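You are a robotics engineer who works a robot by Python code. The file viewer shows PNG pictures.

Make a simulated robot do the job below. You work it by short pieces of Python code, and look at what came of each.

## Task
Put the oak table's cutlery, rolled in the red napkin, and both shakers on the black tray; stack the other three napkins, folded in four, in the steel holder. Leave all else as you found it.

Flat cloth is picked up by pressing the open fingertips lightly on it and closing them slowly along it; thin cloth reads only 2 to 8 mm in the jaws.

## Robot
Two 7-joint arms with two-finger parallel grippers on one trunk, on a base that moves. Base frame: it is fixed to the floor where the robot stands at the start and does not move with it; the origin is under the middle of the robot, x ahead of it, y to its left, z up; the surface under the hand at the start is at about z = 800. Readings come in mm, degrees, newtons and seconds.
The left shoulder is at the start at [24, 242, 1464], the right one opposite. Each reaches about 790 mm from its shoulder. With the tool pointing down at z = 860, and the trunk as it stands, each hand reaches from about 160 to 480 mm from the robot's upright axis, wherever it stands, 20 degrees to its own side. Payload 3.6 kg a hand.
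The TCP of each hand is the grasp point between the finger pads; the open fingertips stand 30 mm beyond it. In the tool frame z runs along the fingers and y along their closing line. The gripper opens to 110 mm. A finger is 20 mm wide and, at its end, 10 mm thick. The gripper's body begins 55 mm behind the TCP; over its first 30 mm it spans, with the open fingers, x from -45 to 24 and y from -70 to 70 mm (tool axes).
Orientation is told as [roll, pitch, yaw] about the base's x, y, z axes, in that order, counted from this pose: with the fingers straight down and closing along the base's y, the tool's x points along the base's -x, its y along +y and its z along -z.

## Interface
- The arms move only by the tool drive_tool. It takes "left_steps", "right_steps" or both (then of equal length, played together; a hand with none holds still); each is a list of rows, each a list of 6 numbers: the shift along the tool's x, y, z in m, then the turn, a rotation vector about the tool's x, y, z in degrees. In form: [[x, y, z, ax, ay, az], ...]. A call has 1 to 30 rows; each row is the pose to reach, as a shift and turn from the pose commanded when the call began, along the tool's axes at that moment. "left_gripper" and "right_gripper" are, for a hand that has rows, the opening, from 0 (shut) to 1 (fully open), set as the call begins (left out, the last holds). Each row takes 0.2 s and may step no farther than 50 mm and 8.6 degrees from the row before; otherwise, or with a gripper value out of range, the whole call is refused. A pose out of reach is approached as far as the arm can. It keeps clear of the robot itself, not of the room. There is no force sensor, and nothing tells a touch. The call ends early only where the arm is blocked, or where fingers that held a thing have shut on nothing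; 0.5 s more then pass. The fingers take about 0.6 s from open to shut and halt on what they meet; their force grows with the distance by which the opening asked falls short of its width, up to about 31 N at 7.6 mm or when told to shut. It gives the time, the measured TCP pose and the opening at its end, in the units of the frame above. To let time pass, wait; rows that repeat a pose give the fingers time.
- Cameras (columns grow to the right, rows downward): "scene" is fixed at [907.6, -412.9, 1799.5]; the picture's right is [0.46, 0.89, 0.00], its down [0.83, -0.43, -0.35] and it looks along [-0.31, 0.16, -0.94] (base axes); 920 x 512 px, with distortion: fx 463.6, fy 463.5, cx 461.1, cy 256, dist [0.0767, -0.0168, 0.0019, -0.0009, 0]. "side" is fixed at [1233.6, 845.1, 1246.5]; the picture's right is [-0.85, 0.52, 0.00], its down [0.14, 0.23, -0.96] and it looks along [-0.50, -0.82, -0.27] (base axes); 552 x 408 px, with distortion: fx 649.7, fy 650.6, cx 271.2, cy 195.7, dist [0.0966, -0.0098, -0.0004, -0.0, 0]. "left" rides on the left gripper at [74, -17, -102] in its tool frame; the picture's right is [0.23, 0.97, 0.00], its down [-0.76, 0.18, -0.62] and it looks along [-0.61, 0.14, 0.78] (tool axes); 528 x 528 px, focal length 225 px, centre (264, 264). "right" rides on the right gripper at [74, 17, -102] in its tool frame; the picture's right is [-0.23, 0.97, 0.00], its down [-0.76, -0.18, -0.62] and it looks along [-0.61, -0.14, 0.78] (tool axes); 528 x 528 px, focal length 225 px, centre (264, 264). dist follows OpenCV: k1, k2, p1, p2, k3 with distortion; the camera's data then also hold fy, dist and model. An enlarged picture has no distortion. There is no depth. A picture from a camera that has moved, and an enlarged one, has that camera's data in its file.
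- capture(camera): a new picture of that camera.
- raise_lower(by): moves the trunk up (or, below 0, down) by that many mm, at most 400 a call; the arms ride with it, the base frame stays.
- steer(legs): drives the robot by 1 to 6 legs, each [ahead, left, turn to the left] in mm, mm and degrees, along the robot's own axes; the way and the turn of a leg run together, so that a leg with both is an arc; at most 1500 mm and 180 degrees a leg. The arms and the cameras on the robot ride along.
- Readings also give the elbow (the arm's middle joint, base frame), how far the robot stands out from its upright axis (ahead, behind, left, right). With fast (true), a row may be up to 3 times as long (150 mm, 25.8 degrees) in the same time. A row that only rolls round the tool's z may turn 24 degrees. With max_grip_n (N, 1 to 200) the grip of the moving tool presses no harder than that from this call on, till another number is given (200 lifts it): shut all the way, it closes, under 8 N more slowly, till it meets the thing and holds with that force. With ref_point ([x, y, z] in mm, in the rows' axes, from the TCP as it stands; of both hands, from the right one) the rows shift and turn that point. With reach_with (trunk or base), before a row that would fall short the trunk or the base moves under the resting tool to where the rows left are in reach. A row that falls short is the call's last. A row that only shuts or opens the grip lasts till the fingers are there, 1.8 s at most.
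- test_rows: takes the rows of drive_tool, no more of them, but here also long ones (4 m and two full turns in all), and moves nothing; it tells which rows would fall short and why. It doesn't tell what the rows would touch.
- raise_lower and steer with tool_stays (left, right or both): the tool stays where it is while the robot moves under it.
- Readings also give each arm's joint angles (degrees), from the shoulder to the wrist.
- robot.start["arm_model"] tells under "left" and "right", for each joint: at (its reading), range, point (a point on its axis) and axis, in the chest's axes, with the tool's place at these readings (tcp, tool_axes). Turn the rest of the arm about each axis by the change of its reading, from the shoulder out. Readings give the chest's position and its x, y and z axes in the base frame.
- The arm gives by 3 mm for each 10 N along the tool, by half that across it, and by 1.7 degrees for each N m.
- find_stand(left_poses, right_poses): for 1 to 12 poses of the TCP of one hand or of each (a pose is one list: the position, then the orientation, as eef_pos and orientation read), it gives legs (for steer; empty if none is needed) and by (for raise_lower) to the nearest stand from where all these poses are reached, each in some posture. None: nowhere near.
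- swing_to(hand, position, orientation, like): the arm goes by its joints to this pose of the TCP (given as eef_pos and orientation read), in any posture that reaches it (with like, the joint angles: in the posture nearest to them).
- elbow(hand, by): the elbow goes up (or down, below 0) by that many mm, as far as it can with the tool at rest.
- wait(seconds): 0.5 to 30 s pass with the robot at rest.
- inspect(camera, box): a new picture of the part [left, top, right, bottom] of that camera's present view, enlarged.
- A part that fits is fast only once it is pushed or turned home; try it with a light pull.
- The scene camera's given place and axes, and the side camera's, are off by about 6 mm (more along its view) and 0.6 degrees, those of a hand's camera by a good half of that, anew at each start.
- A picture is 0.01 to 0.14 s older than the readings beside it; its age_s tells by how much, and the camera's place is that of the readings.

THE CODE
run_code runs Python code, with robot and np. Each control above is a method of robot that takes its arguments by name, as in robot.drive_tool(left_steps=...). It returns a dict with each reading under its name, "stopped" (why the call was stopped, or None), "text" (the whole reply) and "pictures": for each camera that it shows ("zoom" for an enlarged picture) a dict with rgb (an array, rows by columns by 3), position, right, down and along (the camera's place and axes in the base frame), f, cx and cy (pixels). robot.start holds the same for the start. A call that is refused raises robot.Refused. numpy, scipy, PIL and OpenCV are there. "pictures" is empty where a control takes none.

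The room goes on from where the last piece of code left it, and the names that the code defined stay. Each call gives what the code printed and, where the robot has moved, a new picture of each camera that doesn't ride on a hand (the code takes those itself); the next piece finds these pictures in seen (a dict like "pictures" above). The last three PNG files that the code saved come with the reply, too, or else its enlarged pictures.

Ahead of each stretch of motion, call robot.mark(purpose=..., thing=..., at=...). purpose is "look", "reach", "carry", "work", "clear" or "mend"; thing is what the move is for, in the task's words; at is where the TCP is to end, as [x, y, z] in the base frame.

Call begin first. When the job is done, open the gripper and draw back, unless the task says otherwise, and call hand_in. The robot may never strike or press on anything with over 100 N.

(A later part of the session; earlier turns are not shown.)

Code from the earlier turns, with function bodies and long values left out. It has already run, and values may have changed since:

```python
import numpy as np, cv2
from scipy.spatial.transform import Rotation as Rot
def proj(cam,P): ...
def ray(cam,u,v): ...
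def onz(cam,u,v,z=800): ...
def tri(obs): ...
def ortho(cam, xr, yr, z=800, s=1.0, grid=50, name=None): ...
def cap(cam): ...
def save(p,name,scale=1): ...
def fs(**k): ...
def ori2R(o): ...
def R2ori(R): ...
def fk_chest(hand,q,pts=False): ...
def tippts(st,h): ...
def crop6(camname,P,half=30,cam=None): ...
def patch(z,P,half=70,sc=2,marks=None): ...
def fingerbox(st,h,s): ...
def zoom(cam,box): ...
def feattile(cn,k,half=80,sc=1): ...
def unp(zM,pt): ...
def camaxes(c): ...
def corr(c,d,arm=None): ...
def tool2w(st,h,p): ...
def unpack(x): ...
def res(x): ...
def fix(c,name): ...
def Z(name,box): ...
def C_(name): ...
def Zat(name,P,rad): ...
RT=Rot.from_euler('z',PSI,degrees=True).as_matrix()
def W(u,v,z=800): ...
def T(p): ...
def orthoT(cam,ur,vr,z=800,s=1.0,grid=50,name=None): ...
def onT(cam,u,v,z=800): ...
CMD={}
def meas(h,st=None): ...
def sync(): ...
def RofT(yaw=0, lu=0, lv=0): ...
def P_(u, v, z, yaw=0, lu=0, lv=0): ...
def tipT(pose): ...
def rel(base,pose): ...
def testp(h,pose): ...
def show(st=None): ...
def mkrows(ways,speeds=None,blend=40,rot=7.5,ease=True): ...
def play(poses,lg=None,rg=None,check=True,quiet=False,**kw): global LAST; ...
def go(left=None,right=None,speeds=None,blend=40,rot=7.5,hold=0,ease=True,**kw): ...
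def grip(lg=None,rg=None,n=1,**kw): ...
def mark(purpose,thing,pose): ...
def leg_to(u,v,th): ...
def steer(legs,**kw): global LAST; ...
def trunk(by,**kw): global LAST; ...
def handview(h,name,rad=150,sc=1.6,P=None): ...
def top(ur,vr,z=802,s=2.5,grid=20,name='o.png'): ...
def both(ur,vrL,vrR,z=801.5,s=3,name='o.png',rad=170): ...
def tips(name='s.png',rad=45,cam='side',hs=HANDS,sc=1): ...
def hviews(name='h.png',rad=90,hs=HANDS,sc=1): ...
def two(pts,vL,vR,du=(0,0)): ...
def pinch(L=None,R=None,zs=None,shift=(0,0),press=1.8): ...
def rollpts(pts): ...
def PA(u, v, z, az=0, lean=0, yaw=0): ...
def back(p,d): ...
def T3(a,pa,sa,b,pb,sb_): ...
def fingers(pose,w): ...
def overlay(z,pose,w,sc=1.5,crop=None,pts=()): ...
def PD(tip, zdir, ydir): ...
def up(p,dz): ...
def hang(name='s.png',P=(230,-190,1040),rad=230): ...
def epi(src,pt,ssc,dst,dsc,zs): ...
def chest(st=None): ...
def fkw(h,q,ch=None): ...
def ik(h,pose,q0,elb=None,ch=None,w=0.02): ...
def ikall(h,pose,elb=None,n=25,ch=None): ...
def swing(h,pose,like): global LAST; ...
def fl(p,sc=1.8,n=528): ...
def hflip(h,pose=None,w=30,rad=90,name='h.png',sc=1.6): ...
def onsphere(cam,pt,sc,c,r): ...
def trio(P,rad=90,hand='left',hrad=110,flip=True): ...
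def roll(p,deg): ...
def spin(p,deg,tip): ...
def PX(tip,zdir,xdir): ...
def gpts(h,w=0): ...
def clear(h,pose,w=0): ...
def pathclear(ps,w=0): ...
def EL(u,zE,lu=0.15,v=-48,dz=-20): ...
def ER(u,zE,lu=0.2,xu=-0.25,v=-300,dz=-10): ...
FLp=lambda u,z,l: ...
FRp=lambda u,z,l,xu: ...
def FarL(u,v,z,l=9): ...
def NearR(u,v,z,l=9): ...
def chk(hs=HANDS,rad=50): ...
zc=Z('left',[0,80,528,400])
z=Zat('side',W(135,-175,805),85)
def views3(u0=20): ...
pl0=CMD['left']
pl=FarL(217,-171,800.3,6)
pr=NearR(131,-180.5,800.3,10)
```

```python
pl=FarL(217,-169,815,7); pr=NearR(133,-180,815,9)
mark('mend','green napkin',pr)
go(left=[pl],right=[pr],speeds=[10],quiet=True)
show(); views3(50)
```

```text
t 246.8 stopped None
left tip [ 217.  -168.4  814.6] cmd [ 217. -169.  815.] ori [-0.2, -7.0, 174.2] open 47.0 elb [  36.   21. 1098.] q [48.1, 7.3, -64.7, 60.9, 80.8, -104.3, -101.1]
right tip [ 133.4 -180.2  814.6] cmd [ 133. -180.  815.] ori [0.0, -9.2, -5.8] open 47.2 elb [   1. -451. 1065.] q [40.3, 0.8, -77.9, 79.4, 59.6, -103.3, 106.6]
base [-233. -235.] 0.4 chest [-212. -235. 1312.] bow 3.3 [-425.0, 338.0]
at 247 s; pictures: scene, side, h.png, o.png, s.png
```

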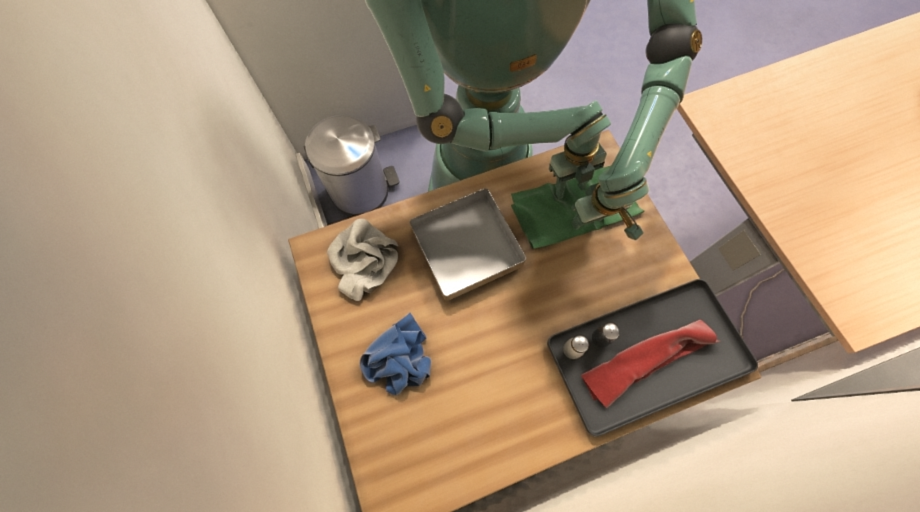

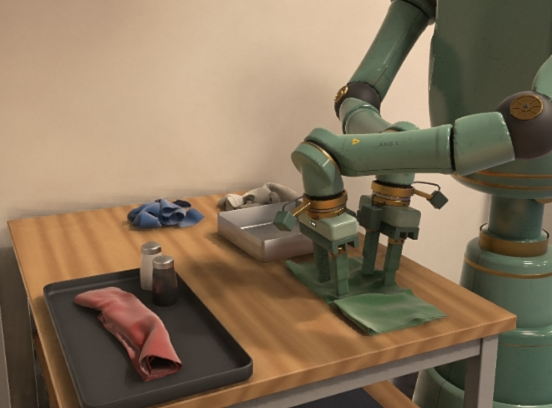

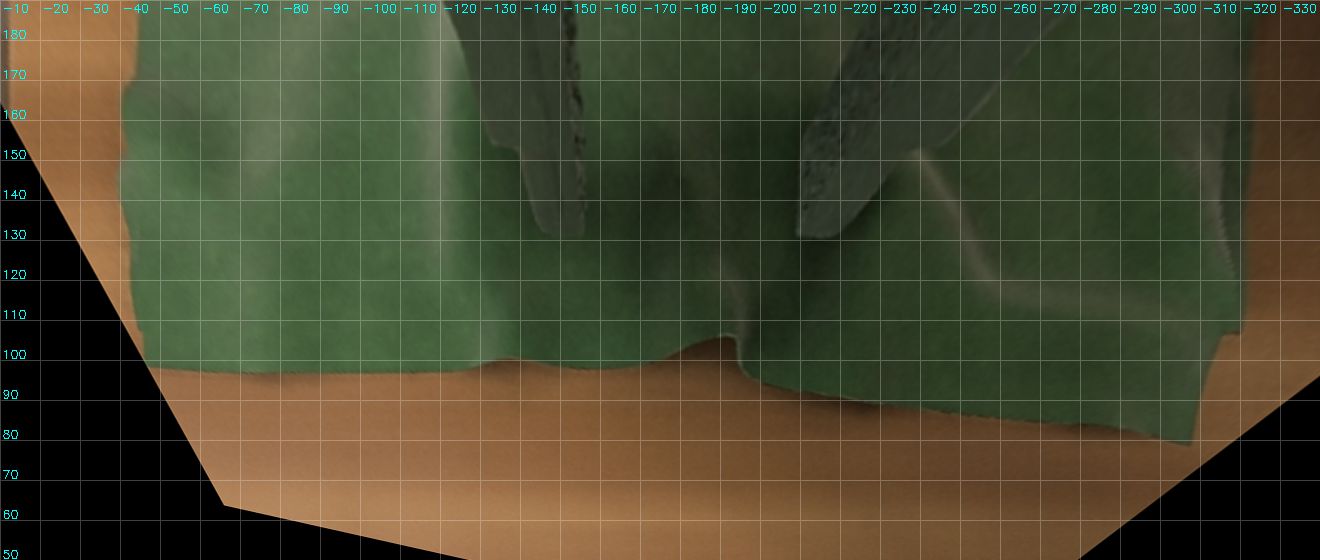

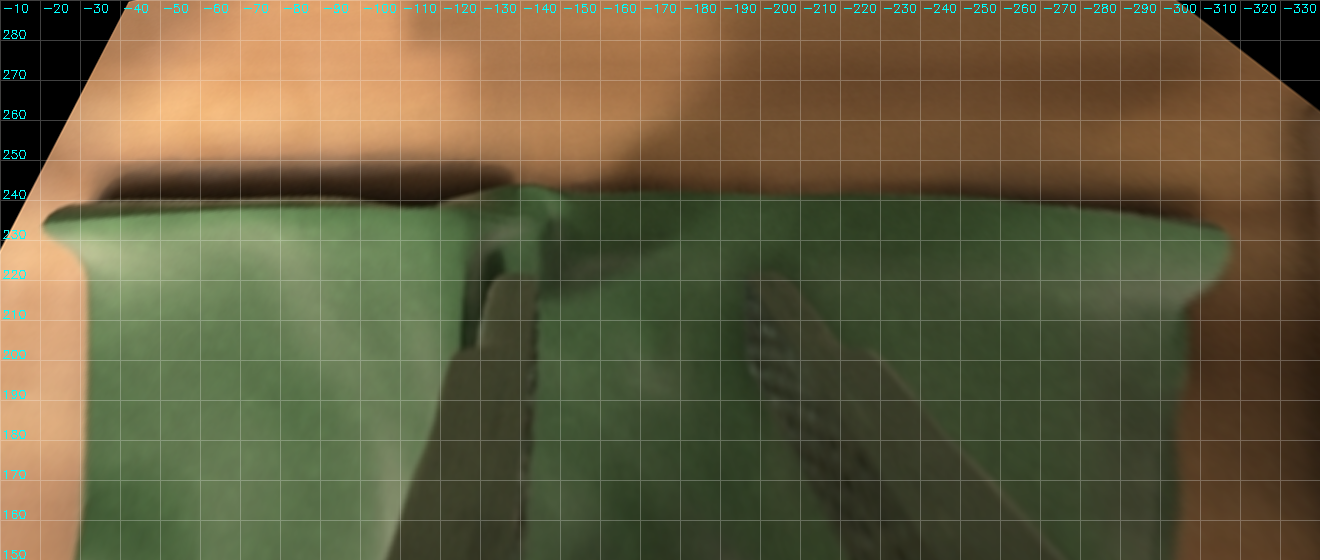

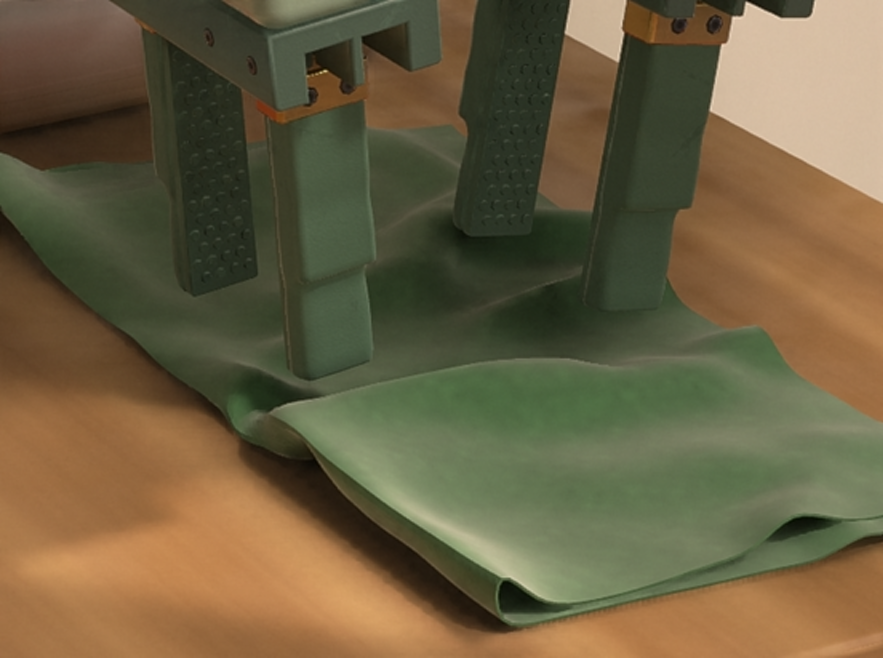

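```python
pl=FarL(221,-166.5,800.5,7); pr=NearR(135,-182,800.8,9)
mark('reach','green napkin',pr)
go(left=[pl],right=[pr],speeds=[7],lg=42,rg=42,quiet=True); show()
grip(lg=0,rg=0,n=1,max_grip_n=7.5)
grip(lg=0,rg=0,n=1,max_grip_n=200)
views3(50)
```

```text
t 247.9 stopped None
left tip [ 220.6 -166.6  801.9] cmd [ 221.  -166.5  800.5] ori [-0.3, -6.9, 174.3] open 42.1 elb [  36.   13. 1098.] q [48.1, 5.8, -64.7, 56.2, 78.9, -101.0, -104.8]
right tip [ 135.2 -181.8  802.8] cmd [ 135.  -182.   800.8] ori [-0.1, -9.3, -5.7] open 42.4 elb [  -0. -449. 1065.] q [40.0, 0.4, -78.4, 76.7, 57.9, -100.2, 104.5]
base [-233. -235.] 0.4 chest [-213. -235. 1312.] bow 3.3 [-425.0, 338.0]
t 251.3 stopped None
left tip [ 221.1 -167.   802. ] cmd [ 221.  -166.5  800.5] ori [0.1, -6.9, 174.1] open 3.0 elb [  36.   14. 1097.] q [48.0, 6.0, -64.6, 56.6, 78.9, -100.8, -105.1]
right tip [ 135.3 -181.6  802.8] cmd [ 135.  -182.   800.8] ori [0.2, -9.3, -5.8] open 3.0 elb [  -1. -451. 1064.] q [39.8, 0.6, -78.2, 77.1, 57.7, -99.9, 104.4]
base [-233. -235.] 0.4 chest [-213. -235. 1312.] bow 3.3 [-425.0, 338.0]
t 251.8 stopped None
left tip [ 221.1 -167.   802. ] cmd [ 221.  -166.5  800.5] ori [0.1, -6.9, 174.1] open 3.0 elb [  36.   14. 1097.] q [48.0, 6.0, -64.6, 56.6, 78.9, -100.8, -105.1]
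right tip [ 135.4 -181.5  802.8] cmd [ 135.  -182.   800.8] ori [-0.2, -9.2, -5.7] open 2.7 elb [  -0. -449. 1064.] q [39.9, 0.3, -78.2, 76.6, 57.9, -100.4, 104.5]
base [-233. -235.] 0.4 chest [-213. -235. 1312.] bow 3.3 [-425.0, 338.0]
at 252 s; pictures: scene, side, h.png, o.png, s.png
```

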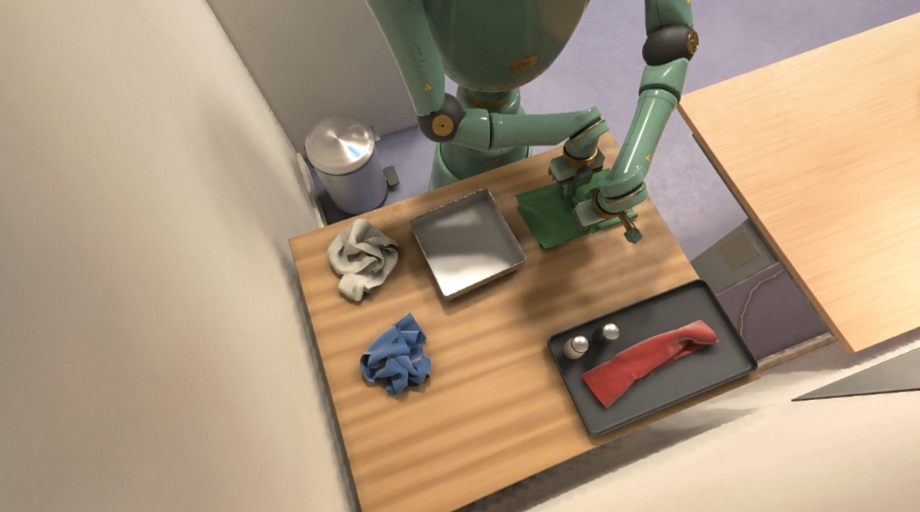

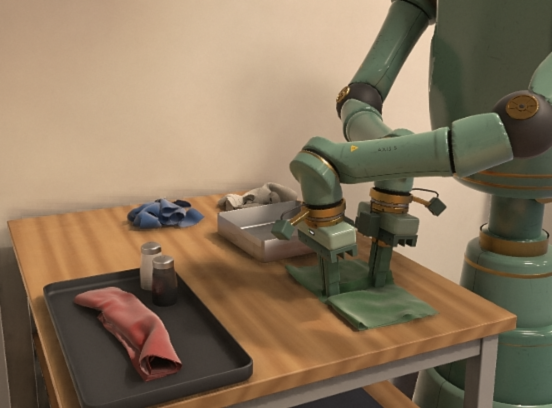

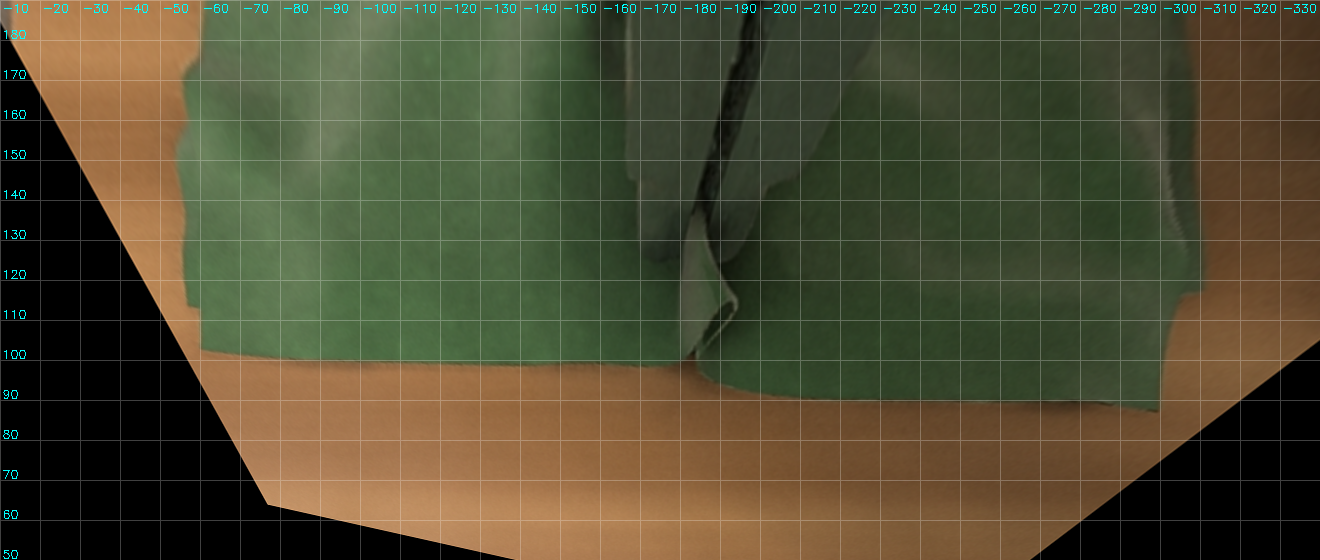

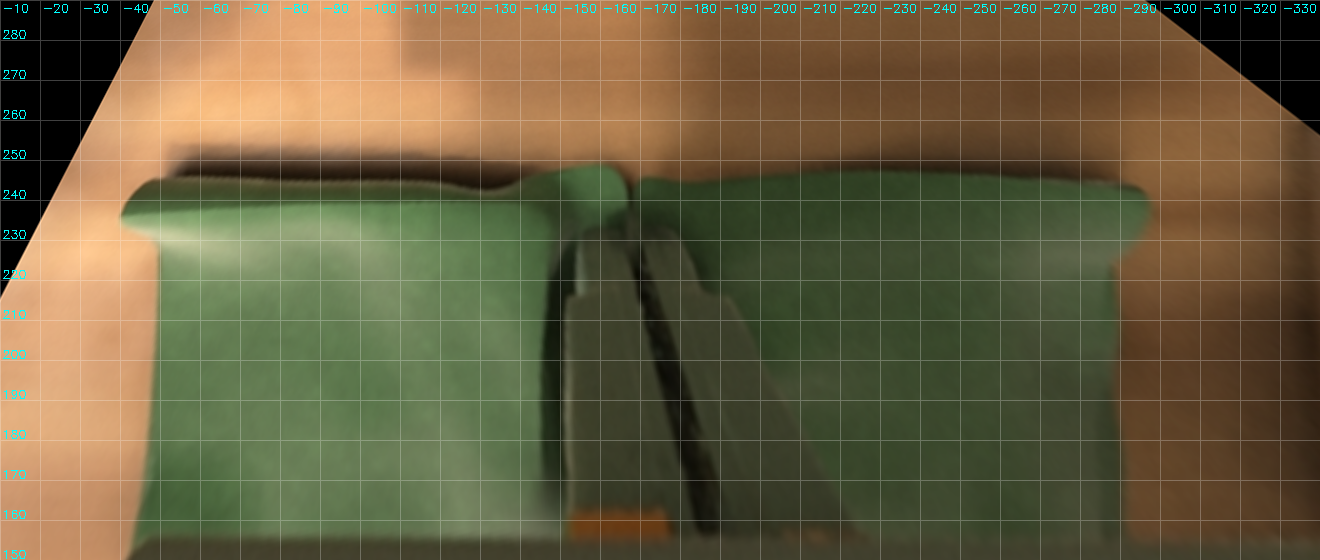

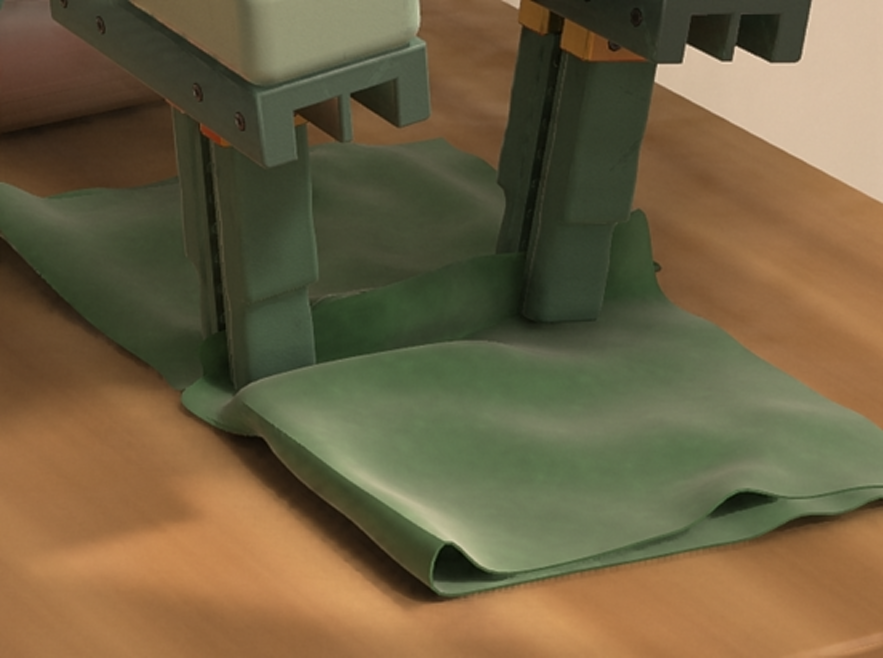

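```python
def pair(cu,cv,z,ang,lean=0,half=42,lL=7,lR=9):
    Rz=Rot.from_euler('z',ang,degrees=True).as_matrix(); ax=Rz@[1,0,0]
    Rl=Rot.from_rotvec(-np.radians(lean)*ax).as_matrix()@Rz     # lean>0: fingers point to the right half's side (+u at ang 90)
    out=[]
    for s,l,e in((1,lL,(0,5,-0.5)),(-1,lR,(3,-5,0))):
        tip=np.array([cu,cv,z])+s*half*ax+e
        out.append(PX(tip,Rl@[-s*np.sin(np.radians(l)),0,-np.cos(np.radians(l))],Rl@[s,0,0]))
    return out
a,b=pair(245,-446,930,94,15); print(RT.T@a[1][:,2])
for args in[(176,-174,960,3,0),(215,-300,995,45,5),(240,-446,990,94,10),(240,-446,990,94,20),(243,-446,930,94,15),(243,-446,930,94,25),(200,-449,880,94,20),(120,-453,815,94,25)]:
    a,b=pair(*args); print(args,'|',testp('left',a)[:150],'|',testp('right',b)[:150],clear('left',a),clear('right',b))
```

```text
[ 0.26 -0.1  -0.96]
(176, -174, 960, 3, 0) | every row is in reach | every row is in reach {'table': 241, 'holder': 210, 'shakers': 250, 'wall': 624, 'tip': np.float64(159.3)} {'table': 240, 'holder': 203, 'shakers': 321, 'wall': 608, 'tip': np.float64(159.4)}
(215, -300, 995, 45, 5) | every row is in reach | every row is in reach {'table': 270, 'holder': 168, 'shakers': 221, 'wall': 540, 'tip': np.float64(193.5)} {'table': 269, 'holder': 149, 'shakers': 275, 'wall': 442, 'tip': np.float64(193.6)}
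(240, -446, 990, 94, 10) | every row is in reach | every row is in reach {'table': 259, 'holder': 146, 'shakers': 237, 'wall': 418, 'tip': np.float64(187.7)} {'table': 258, 'holder': 145, 'shakers': 266, 'wall': 229, 'tip': np.float64(187.9)}
(240, -446, 990, 94, 20) | every row is in reach | every row is in reach {'table': 244, 'holder': 144, 'shakers': 238, 'wall': 417, 'tip': np.float64(186.2)} {'table': 243, 'holder': 144, 'shakers': 267, 'wall': 228, 'tip': np.float64(186.4)}
(243, -446, 930, 94, 15) | every row is in reach | every row is in reach {'table': 192, 'holder': 86, 'shakers': 214, 'wall': 418, 'tip': np.float64(127.0)} {'table': 191, 'holder': 86, 'shakers': 244, 'wall': 228, 'tip': np.float64(127.1)}
(243, -446, 930, 94, 25) | every row is in reach | every row is in reach {'table': 176, 'holder': 85, 'shakers': 214, 'wall': 417, 'tip': np.float64(125.5)} {'table': 176, 'holder': 85, 'shakers': 246, 'wall': 227, 'tip': np.float64(125.7)}
(200, -449, 880, 94, 20) | every row is in reach | every row is in reach {'table': 134, 'holder': 48, 'shakers': 244, 'wall': 414, 'tip': np.float64(76.2)} {'table': 133, 'holder': 56, 'shakers': 276, 'wall': 225, 'tip': np.float64(76.4)}
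(120, -453, 815, 94, 25) | left hand would fall short: row 1 (row 1: the arm would meet the other arm; short by 199.0 mm and 72.0 degrees; the last pose is in reach with the tru | every row is in reach {'table': 61, 'holder': 18, 'shakers': 315, 'wall': 410, 'tip': np.float64(10.5)} {'table': 61, 'holder': 21, 'shakers': 340, 'wall': 220, 'tip': np.float64(10.7)}
at 252 s; pictures: scene, side
```

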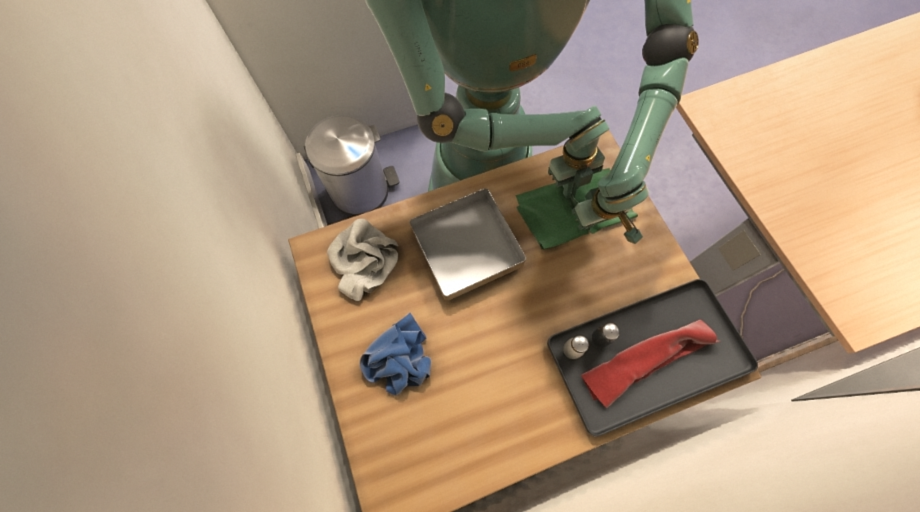

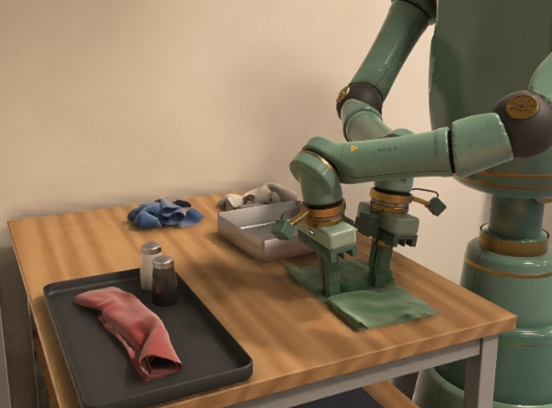

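```python
def test2(seq):
    return robot.test_rows(left_steps=[rel(CMD['left'],pair(*a)[0]) for a in seq],right_steps=[rel(CMD['right'],pair(*a)[1]) for a in seq])['text']
print(test2([(176,-174,960,3,0),(215,-300,995,45,5),(240,-446,990,94,15),(243,-446,930,94,15),(200,-449,880,94,20),(120,-453,815,94,25)]))
def gop(seq,**kw):
    P=[pair(*a) for a in seq]; return go(left=[p[0] for p in P],right=[p[1] for p in P],**kw)
mark('work','green napkin',pair(178,-180,965,6,0)[1])
gop([(176.5,-174,860,1.5,0,43.5),(178,-180,965,6,0,43)],speeds=[18,26])
z=Zat('side',W(178,-180,900),130); save(z,'s.png',1.6)
save(np.hstack([C_('left')['rgb'],C_('right')['rgb']]),'h.png',1.5)
z=Zat('scene',W(178,-180,900),150); save(z,'o.png',1.2)
```

```text
every row is in reach
t 254.1 stopped None
left tip [ 221.5 -169.8  964.1] cmd [ 220.8 -170.5  964.5] ori [0.0, -7.0, 179.8] open 2.7 elb [  72.   61. 1153.] q [60.4, 14.5, -64.8, 82.1, 107.9, -128.0, -70.1]
right tip [ 138.8 -189.4  965.3] cmd [ 138.2 -189.5  965. ] ori [0.0, -9.3, 0.1] open 2.7 elb [  48. -468. 1109.] q [51.5, 3.7, -71.3, 100.7, 90.2, -135.0, 124.8]
base [-233. -235.] 0.4 chest [-212. -235. 1312.] bow 3.4 [-425.0, 338.0]
at 256 s; pictures: scene, side, s.png, h.png, o.png
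```

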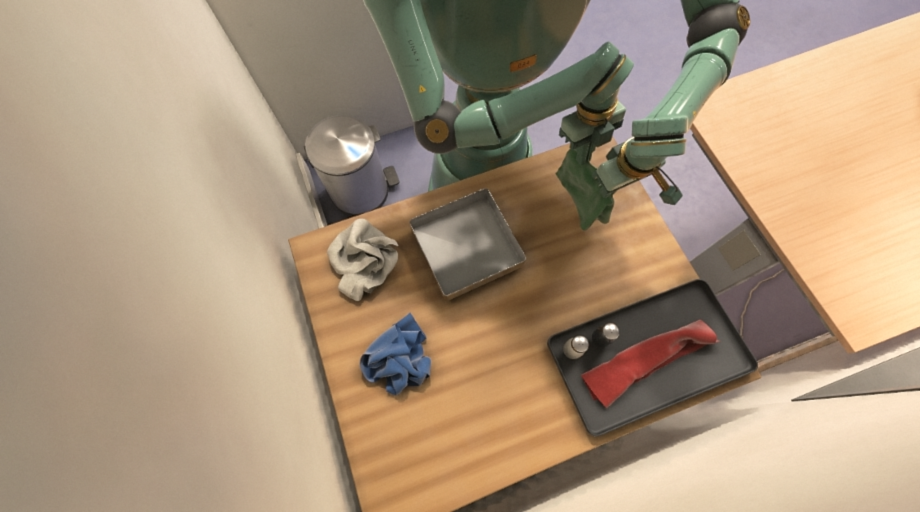

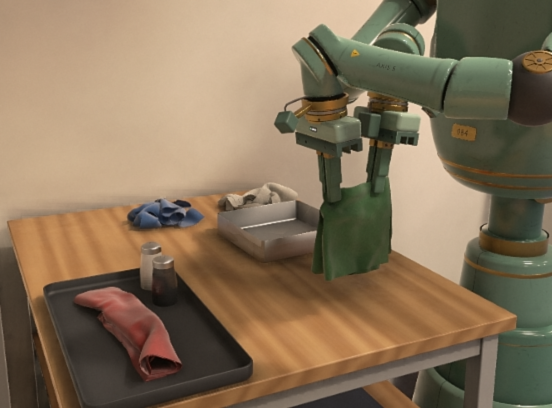

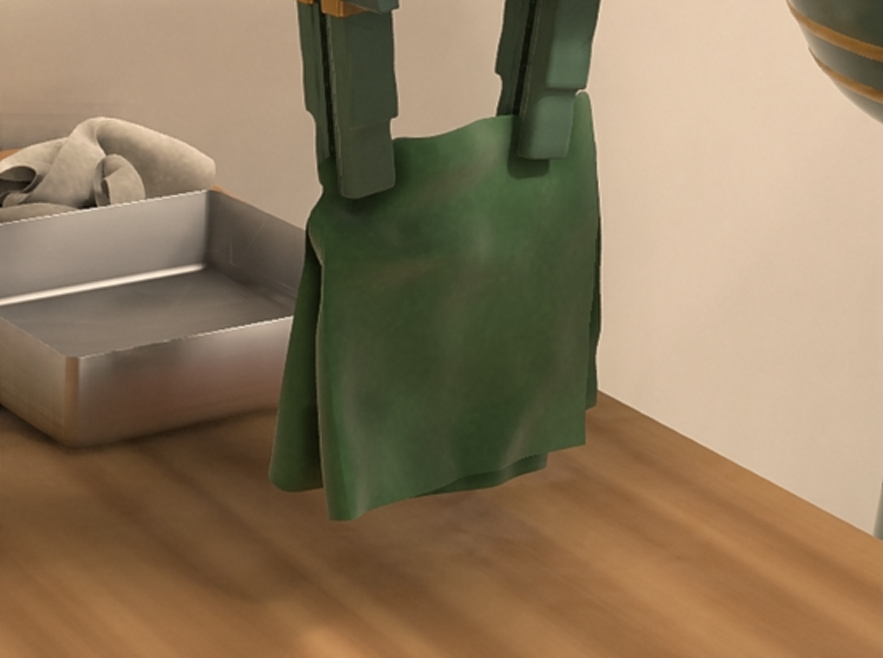

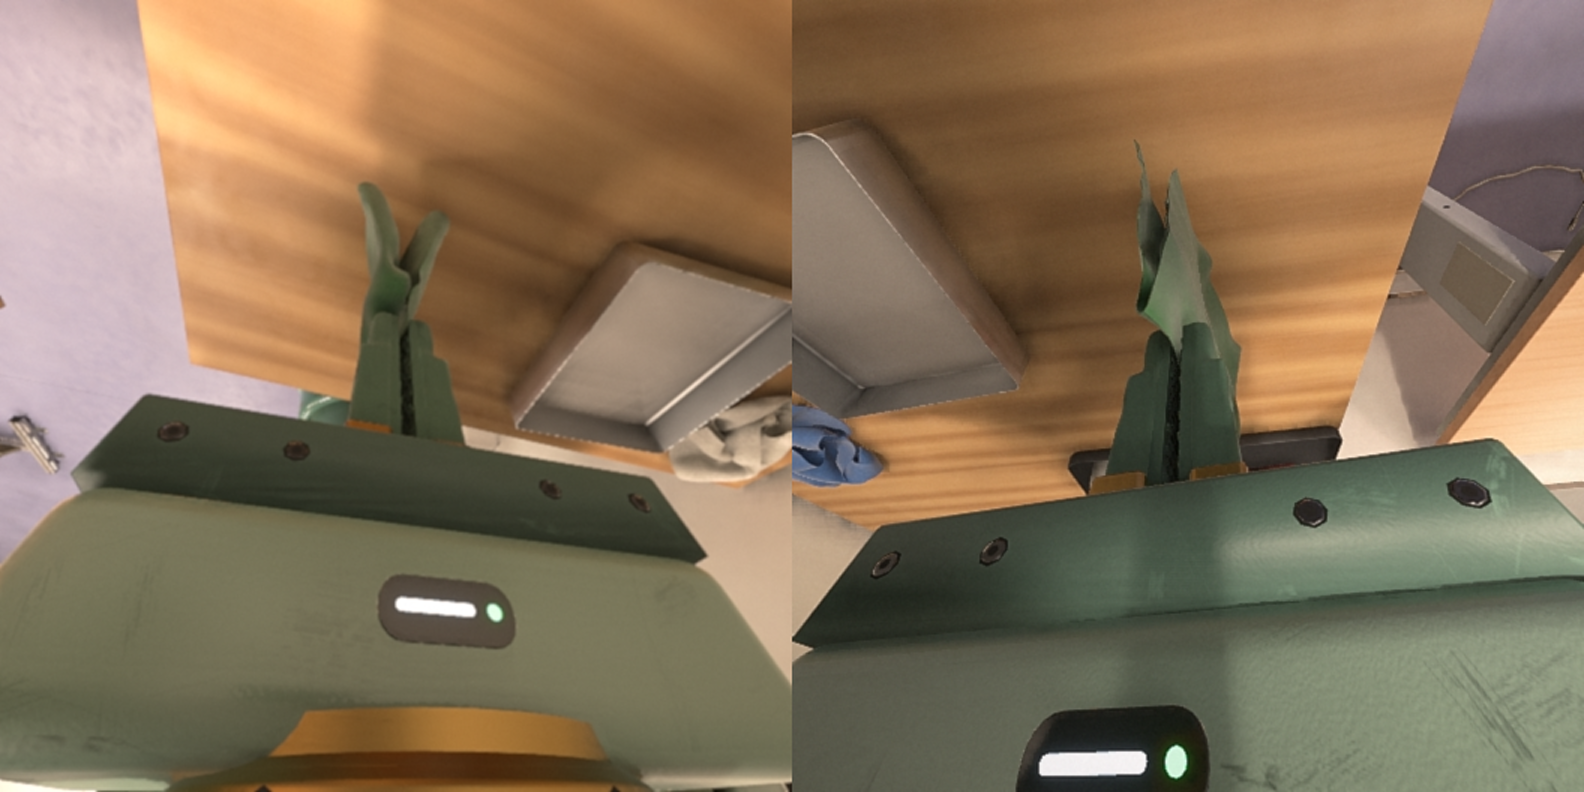

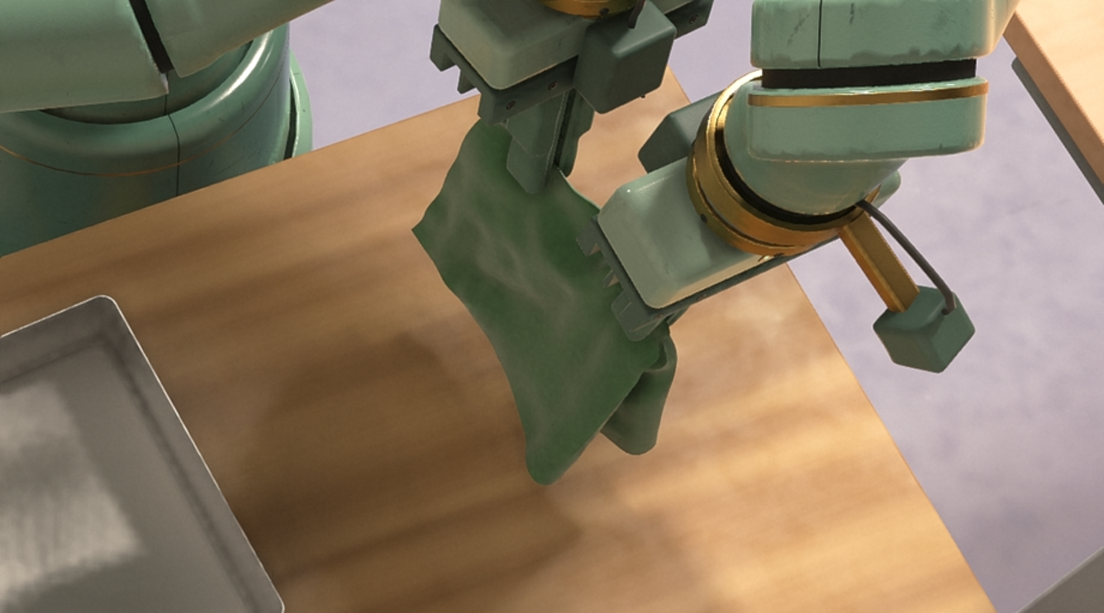

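```python
def hp(a,b,z,lean,ang=94,half=43):
    c,s=np.cos(np.radians(3.9)),np.sin(np.radians(3.9))
    return (168+a*c-b*s,-456+a*s+b*c,z,ang,lean,half)
seq=[(195,-270,1000,40,6,43),hp(52,12,998,20,88),hp(55,8,945,24)]
P=[pair(*a) for a in seq]
ps=mkrows({'left':[p[0] for p in P],'right':[p[1] for p in P]},[36,36,18],40,6.5); pathclear(ps); print(len(ps['left']))
mark('carry','green napkin',P[-1][1])
play(ps)
robot.wait(seconds=0.5)
z=Zat('side',W(200,-450,880),130); save(z,'s.png',1.6)
hviews('h.png',rad=150,sc=1.4)
z=Zat('scene',W(190,-456,860),140); save(z,'o.png',1.3)
```

```text
left {'table': 193, 'holder': 100, 'shakers': 237, 'wall': 420, 'tip': np.float64(140.6)}
right {'table': 192, 'holder': 107, 'shakers': 265, 'wall': 228, 'tip': np.float64(140.8)}
17
t 259.6 stopped None
left tip [ 218.8 -396.5  943.6] cmd [ 219.3 -396.4  944.5] ori [24.3, -6.3, -95.0] open 2.7 elb [  47.  -98. 1141.] q [57.0, -14.5, -79.1, 69.2, 58.3, -101.0, 22.2]
right tip [ 228.6 -492.8  944.6] cmd [ 228.3 -492.2  945. ] ori [-24.5, -8.4, 91.6] open 2.4 elb [ -97. -692. 1104.] q [21.0, 46.3, -29.2, 113.7, 71.2, -91.1, -30.6]
base [-233. -235.] 0.4 chest [-212. -235. 1312.] bow 3.3 [-425.0, 338.0]
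at 260 s; pictures: scene, side, s.png, h.png, o.png
```

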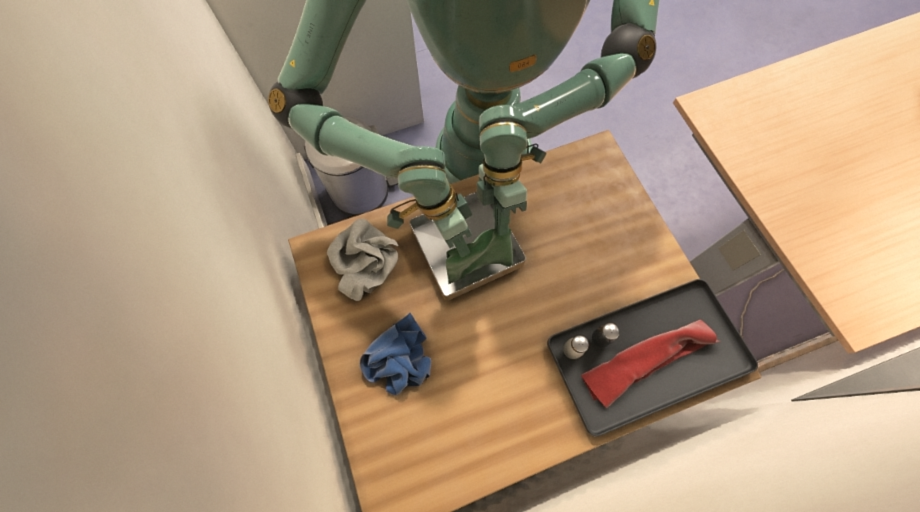

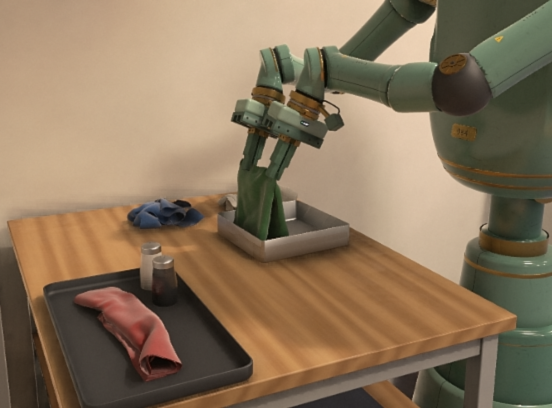

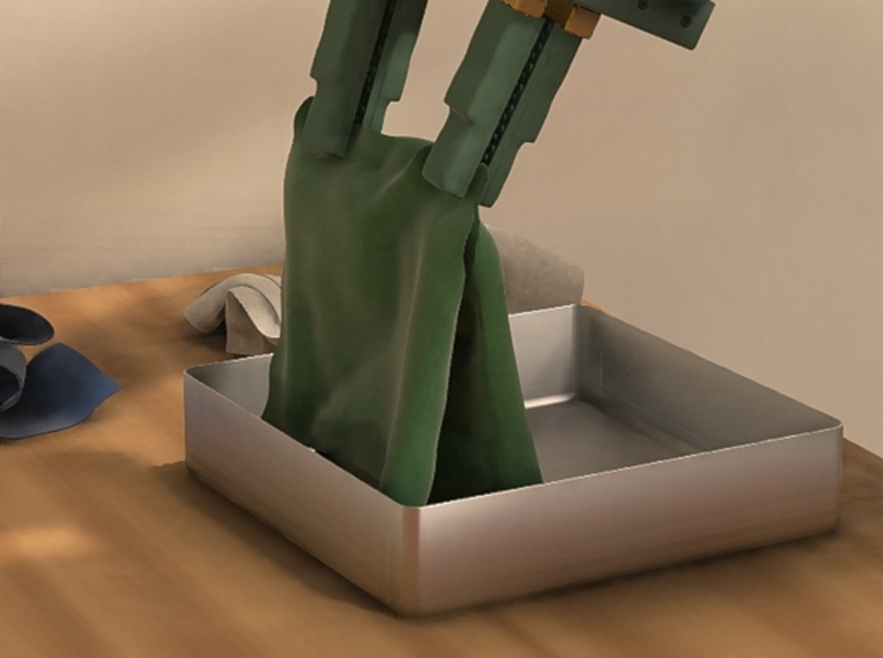

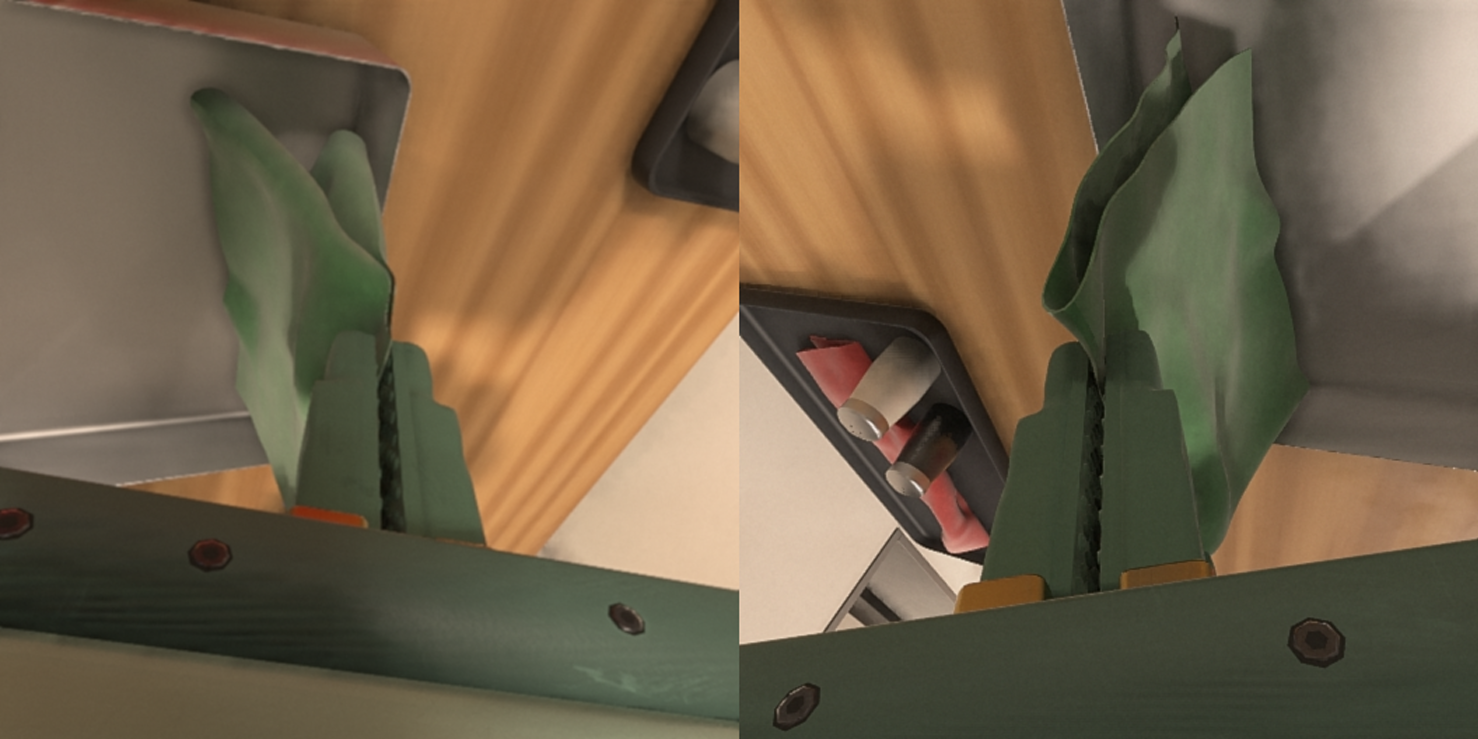

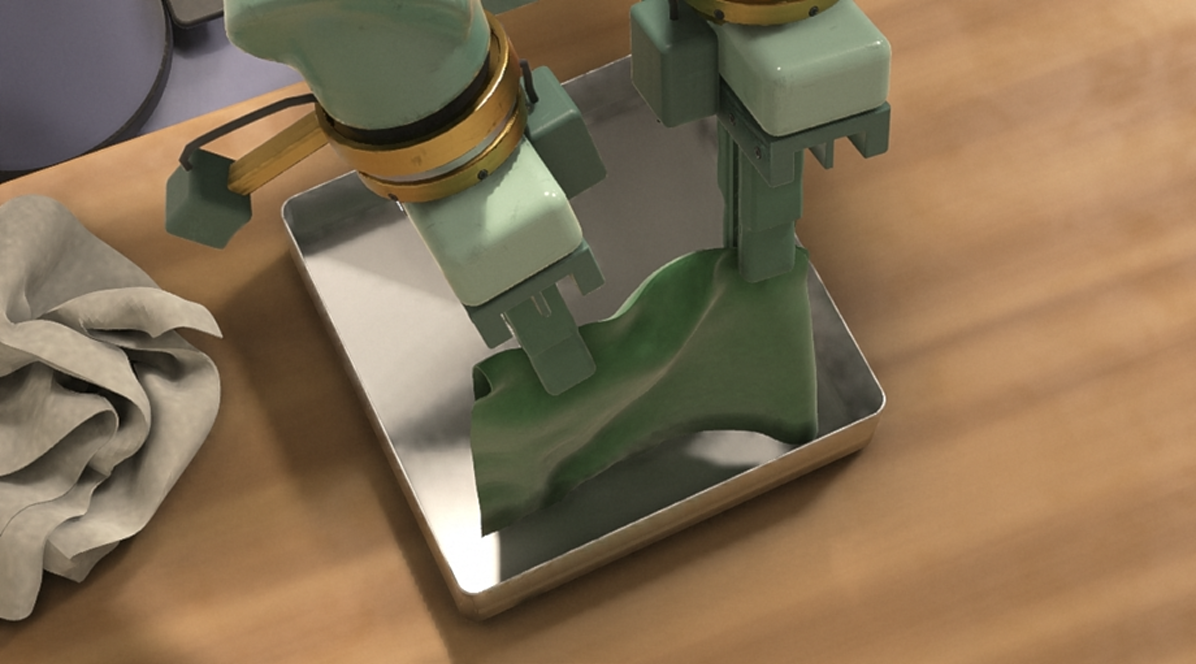

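```python
seq=[hp(84,8,936,24),hp(78,8,924,24),hp(25,7,905,26),hp(-28,6,862,28),hp(-54,6,817,28)]
P=[pair(*a) for a in seq]
ps=mkrows({'left':[p[0] for p in P],'right':[p[1] for p in P]},[16,12,20,20,16],[8,8,30,30],6.5); pathclear(ps,0); print(len(ps['left']))
print(clear('left',P[-1][0],20),clear('right',P[-1][1],20))
mark('carry','green napkin',P[-1][1])
play(ps)
def hold_views():
    z=Zat('side',W(168,-456,840),125); save(z,'s.png',1.6)
    hviews('h.png',rad=150,sc=1.4)
    z=Zat('scene',W(168,-456,830),135); save(z,'o.png',1.3)
hold_views()
```

```text
left {'table': 58, 'holder': 11, 'shakers': 209, 'wall': 410, 'tip': np.float64(12.1)}
right {'table': 58, 'holder': 14, 'shakers': 240, 'wall': 218, 'tip': np.float64(12.3)}
14
{'table': 58, 'holder': 2, 'shakers': 327, 'wall': 410, 'tip': np.float64(7.4)} {'table': 58, 'holder': 4, 'shakers': 349, 'wall': 218, 'tip': np.float64(7.6)}
t 263.8 stopped None
left tip [ 109.8 -405.7  816. ] cmd [ 110.7 -405.8  816.5] ori [27.7, -6.2, -95.5] open 2.7 elb [  11. -112. 1105.] q [49.8, -17.4, -106.7, 66.6, 47.5, -87.5, 41.4]
right tip [ 120.6 -501.6  816.8] cmd [ 119.7 -501.6  817. ] ori [-28.2, -8.2, 92.3] open 2.4 elb [-212. -695. 1087.] q [-9.0, 46.8, -26.4, 114.3, 41.0, -59.3, -40.2]
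base [-233. -235.] 0.4 chest [-212. -235. 1312.] bow 3.3 [-425.0, 338.0]
at 264 s; pictures: scene, side, s.png, h.png, o.png
```

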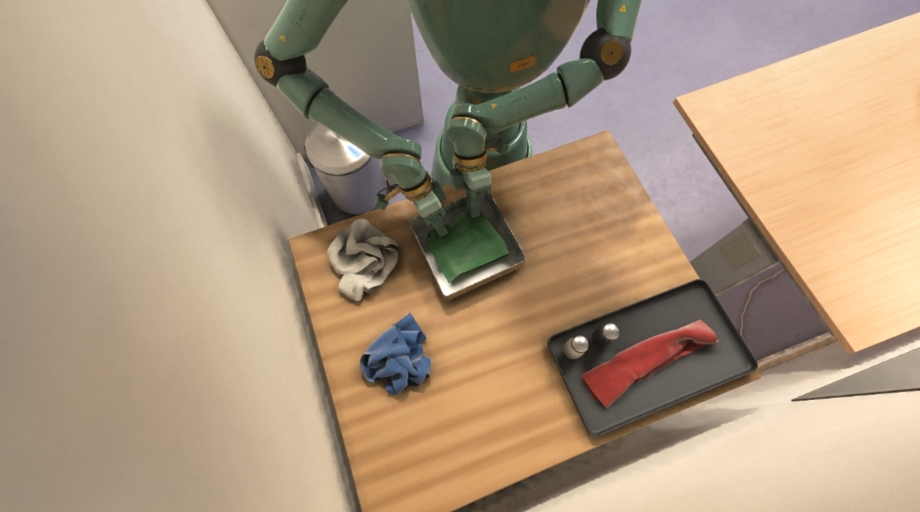

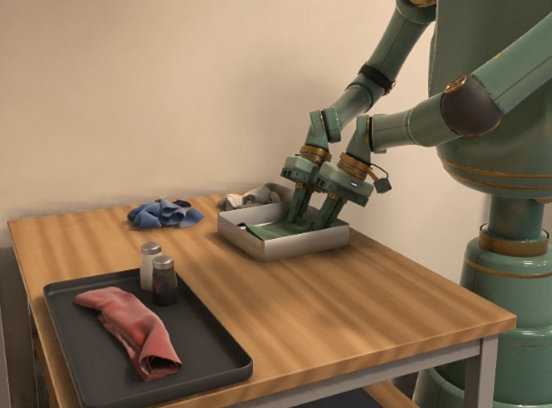

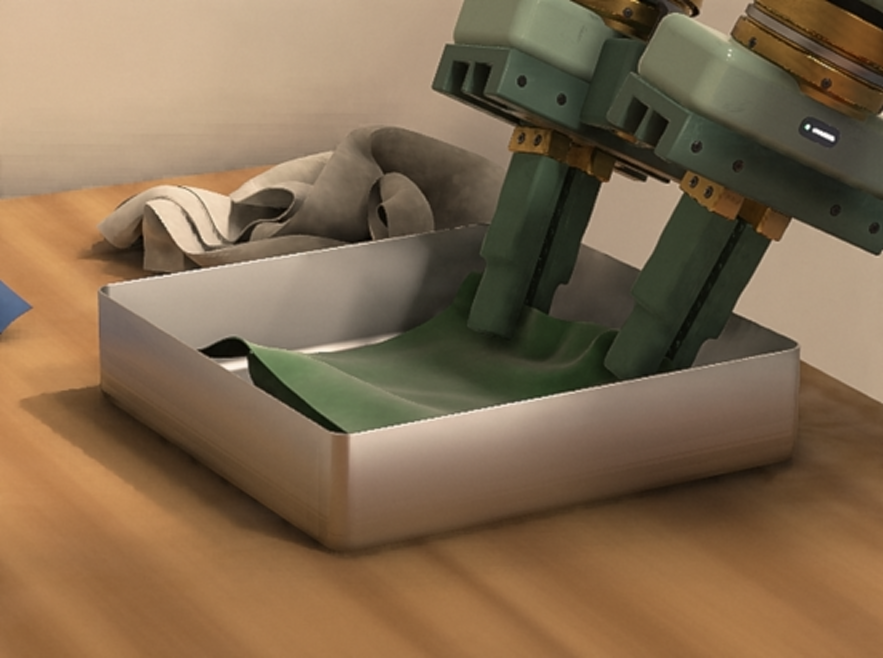

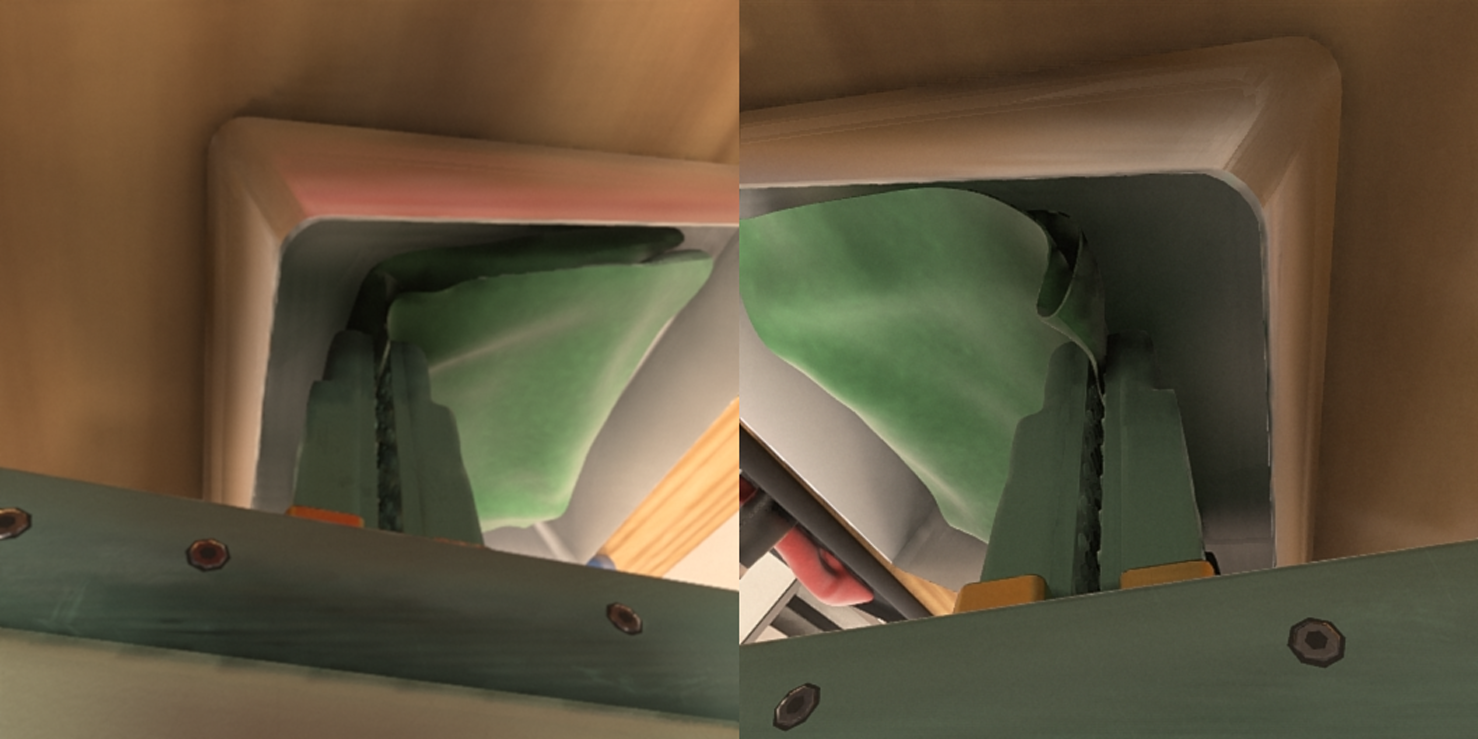

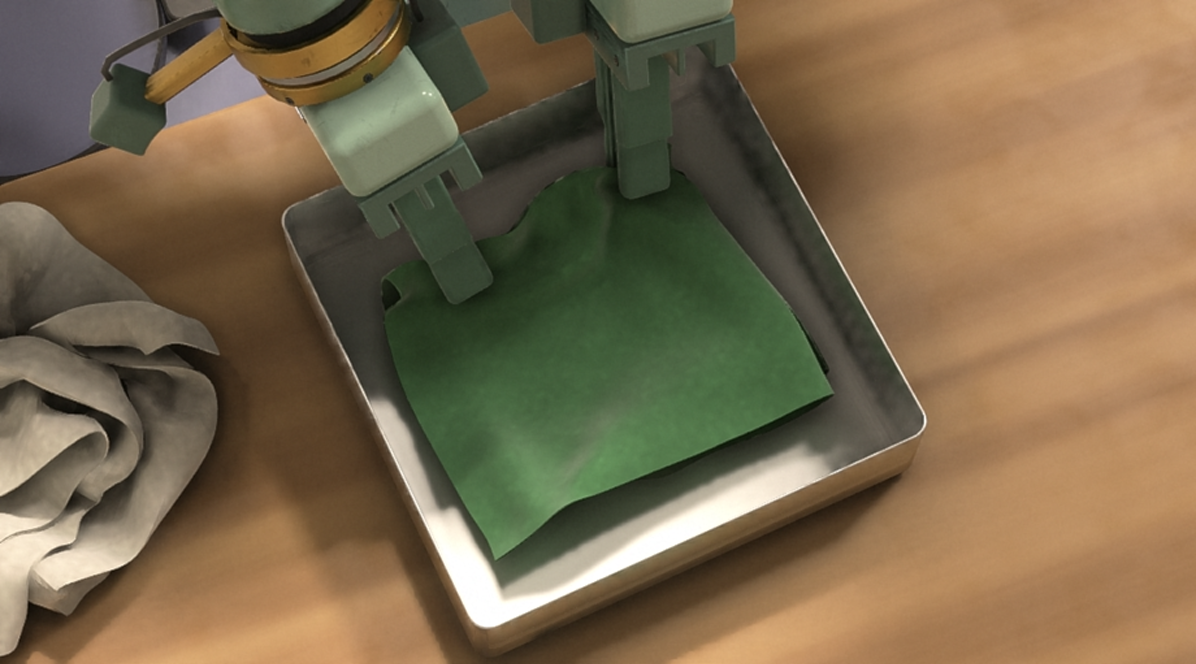

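```python
a=Zat('scene',W(225,-470,815),85); save(a,'o.png',1.5)
b=Zat('side',W(215,-470,830),70); save(b,'s.png',1.6)
save(np.hstack([C_('left')['rgb'],C_('right')['rgb']]),'h.png',1.5)
```

```text
at 264 s; pictures: o.png, s.png, h.png
```

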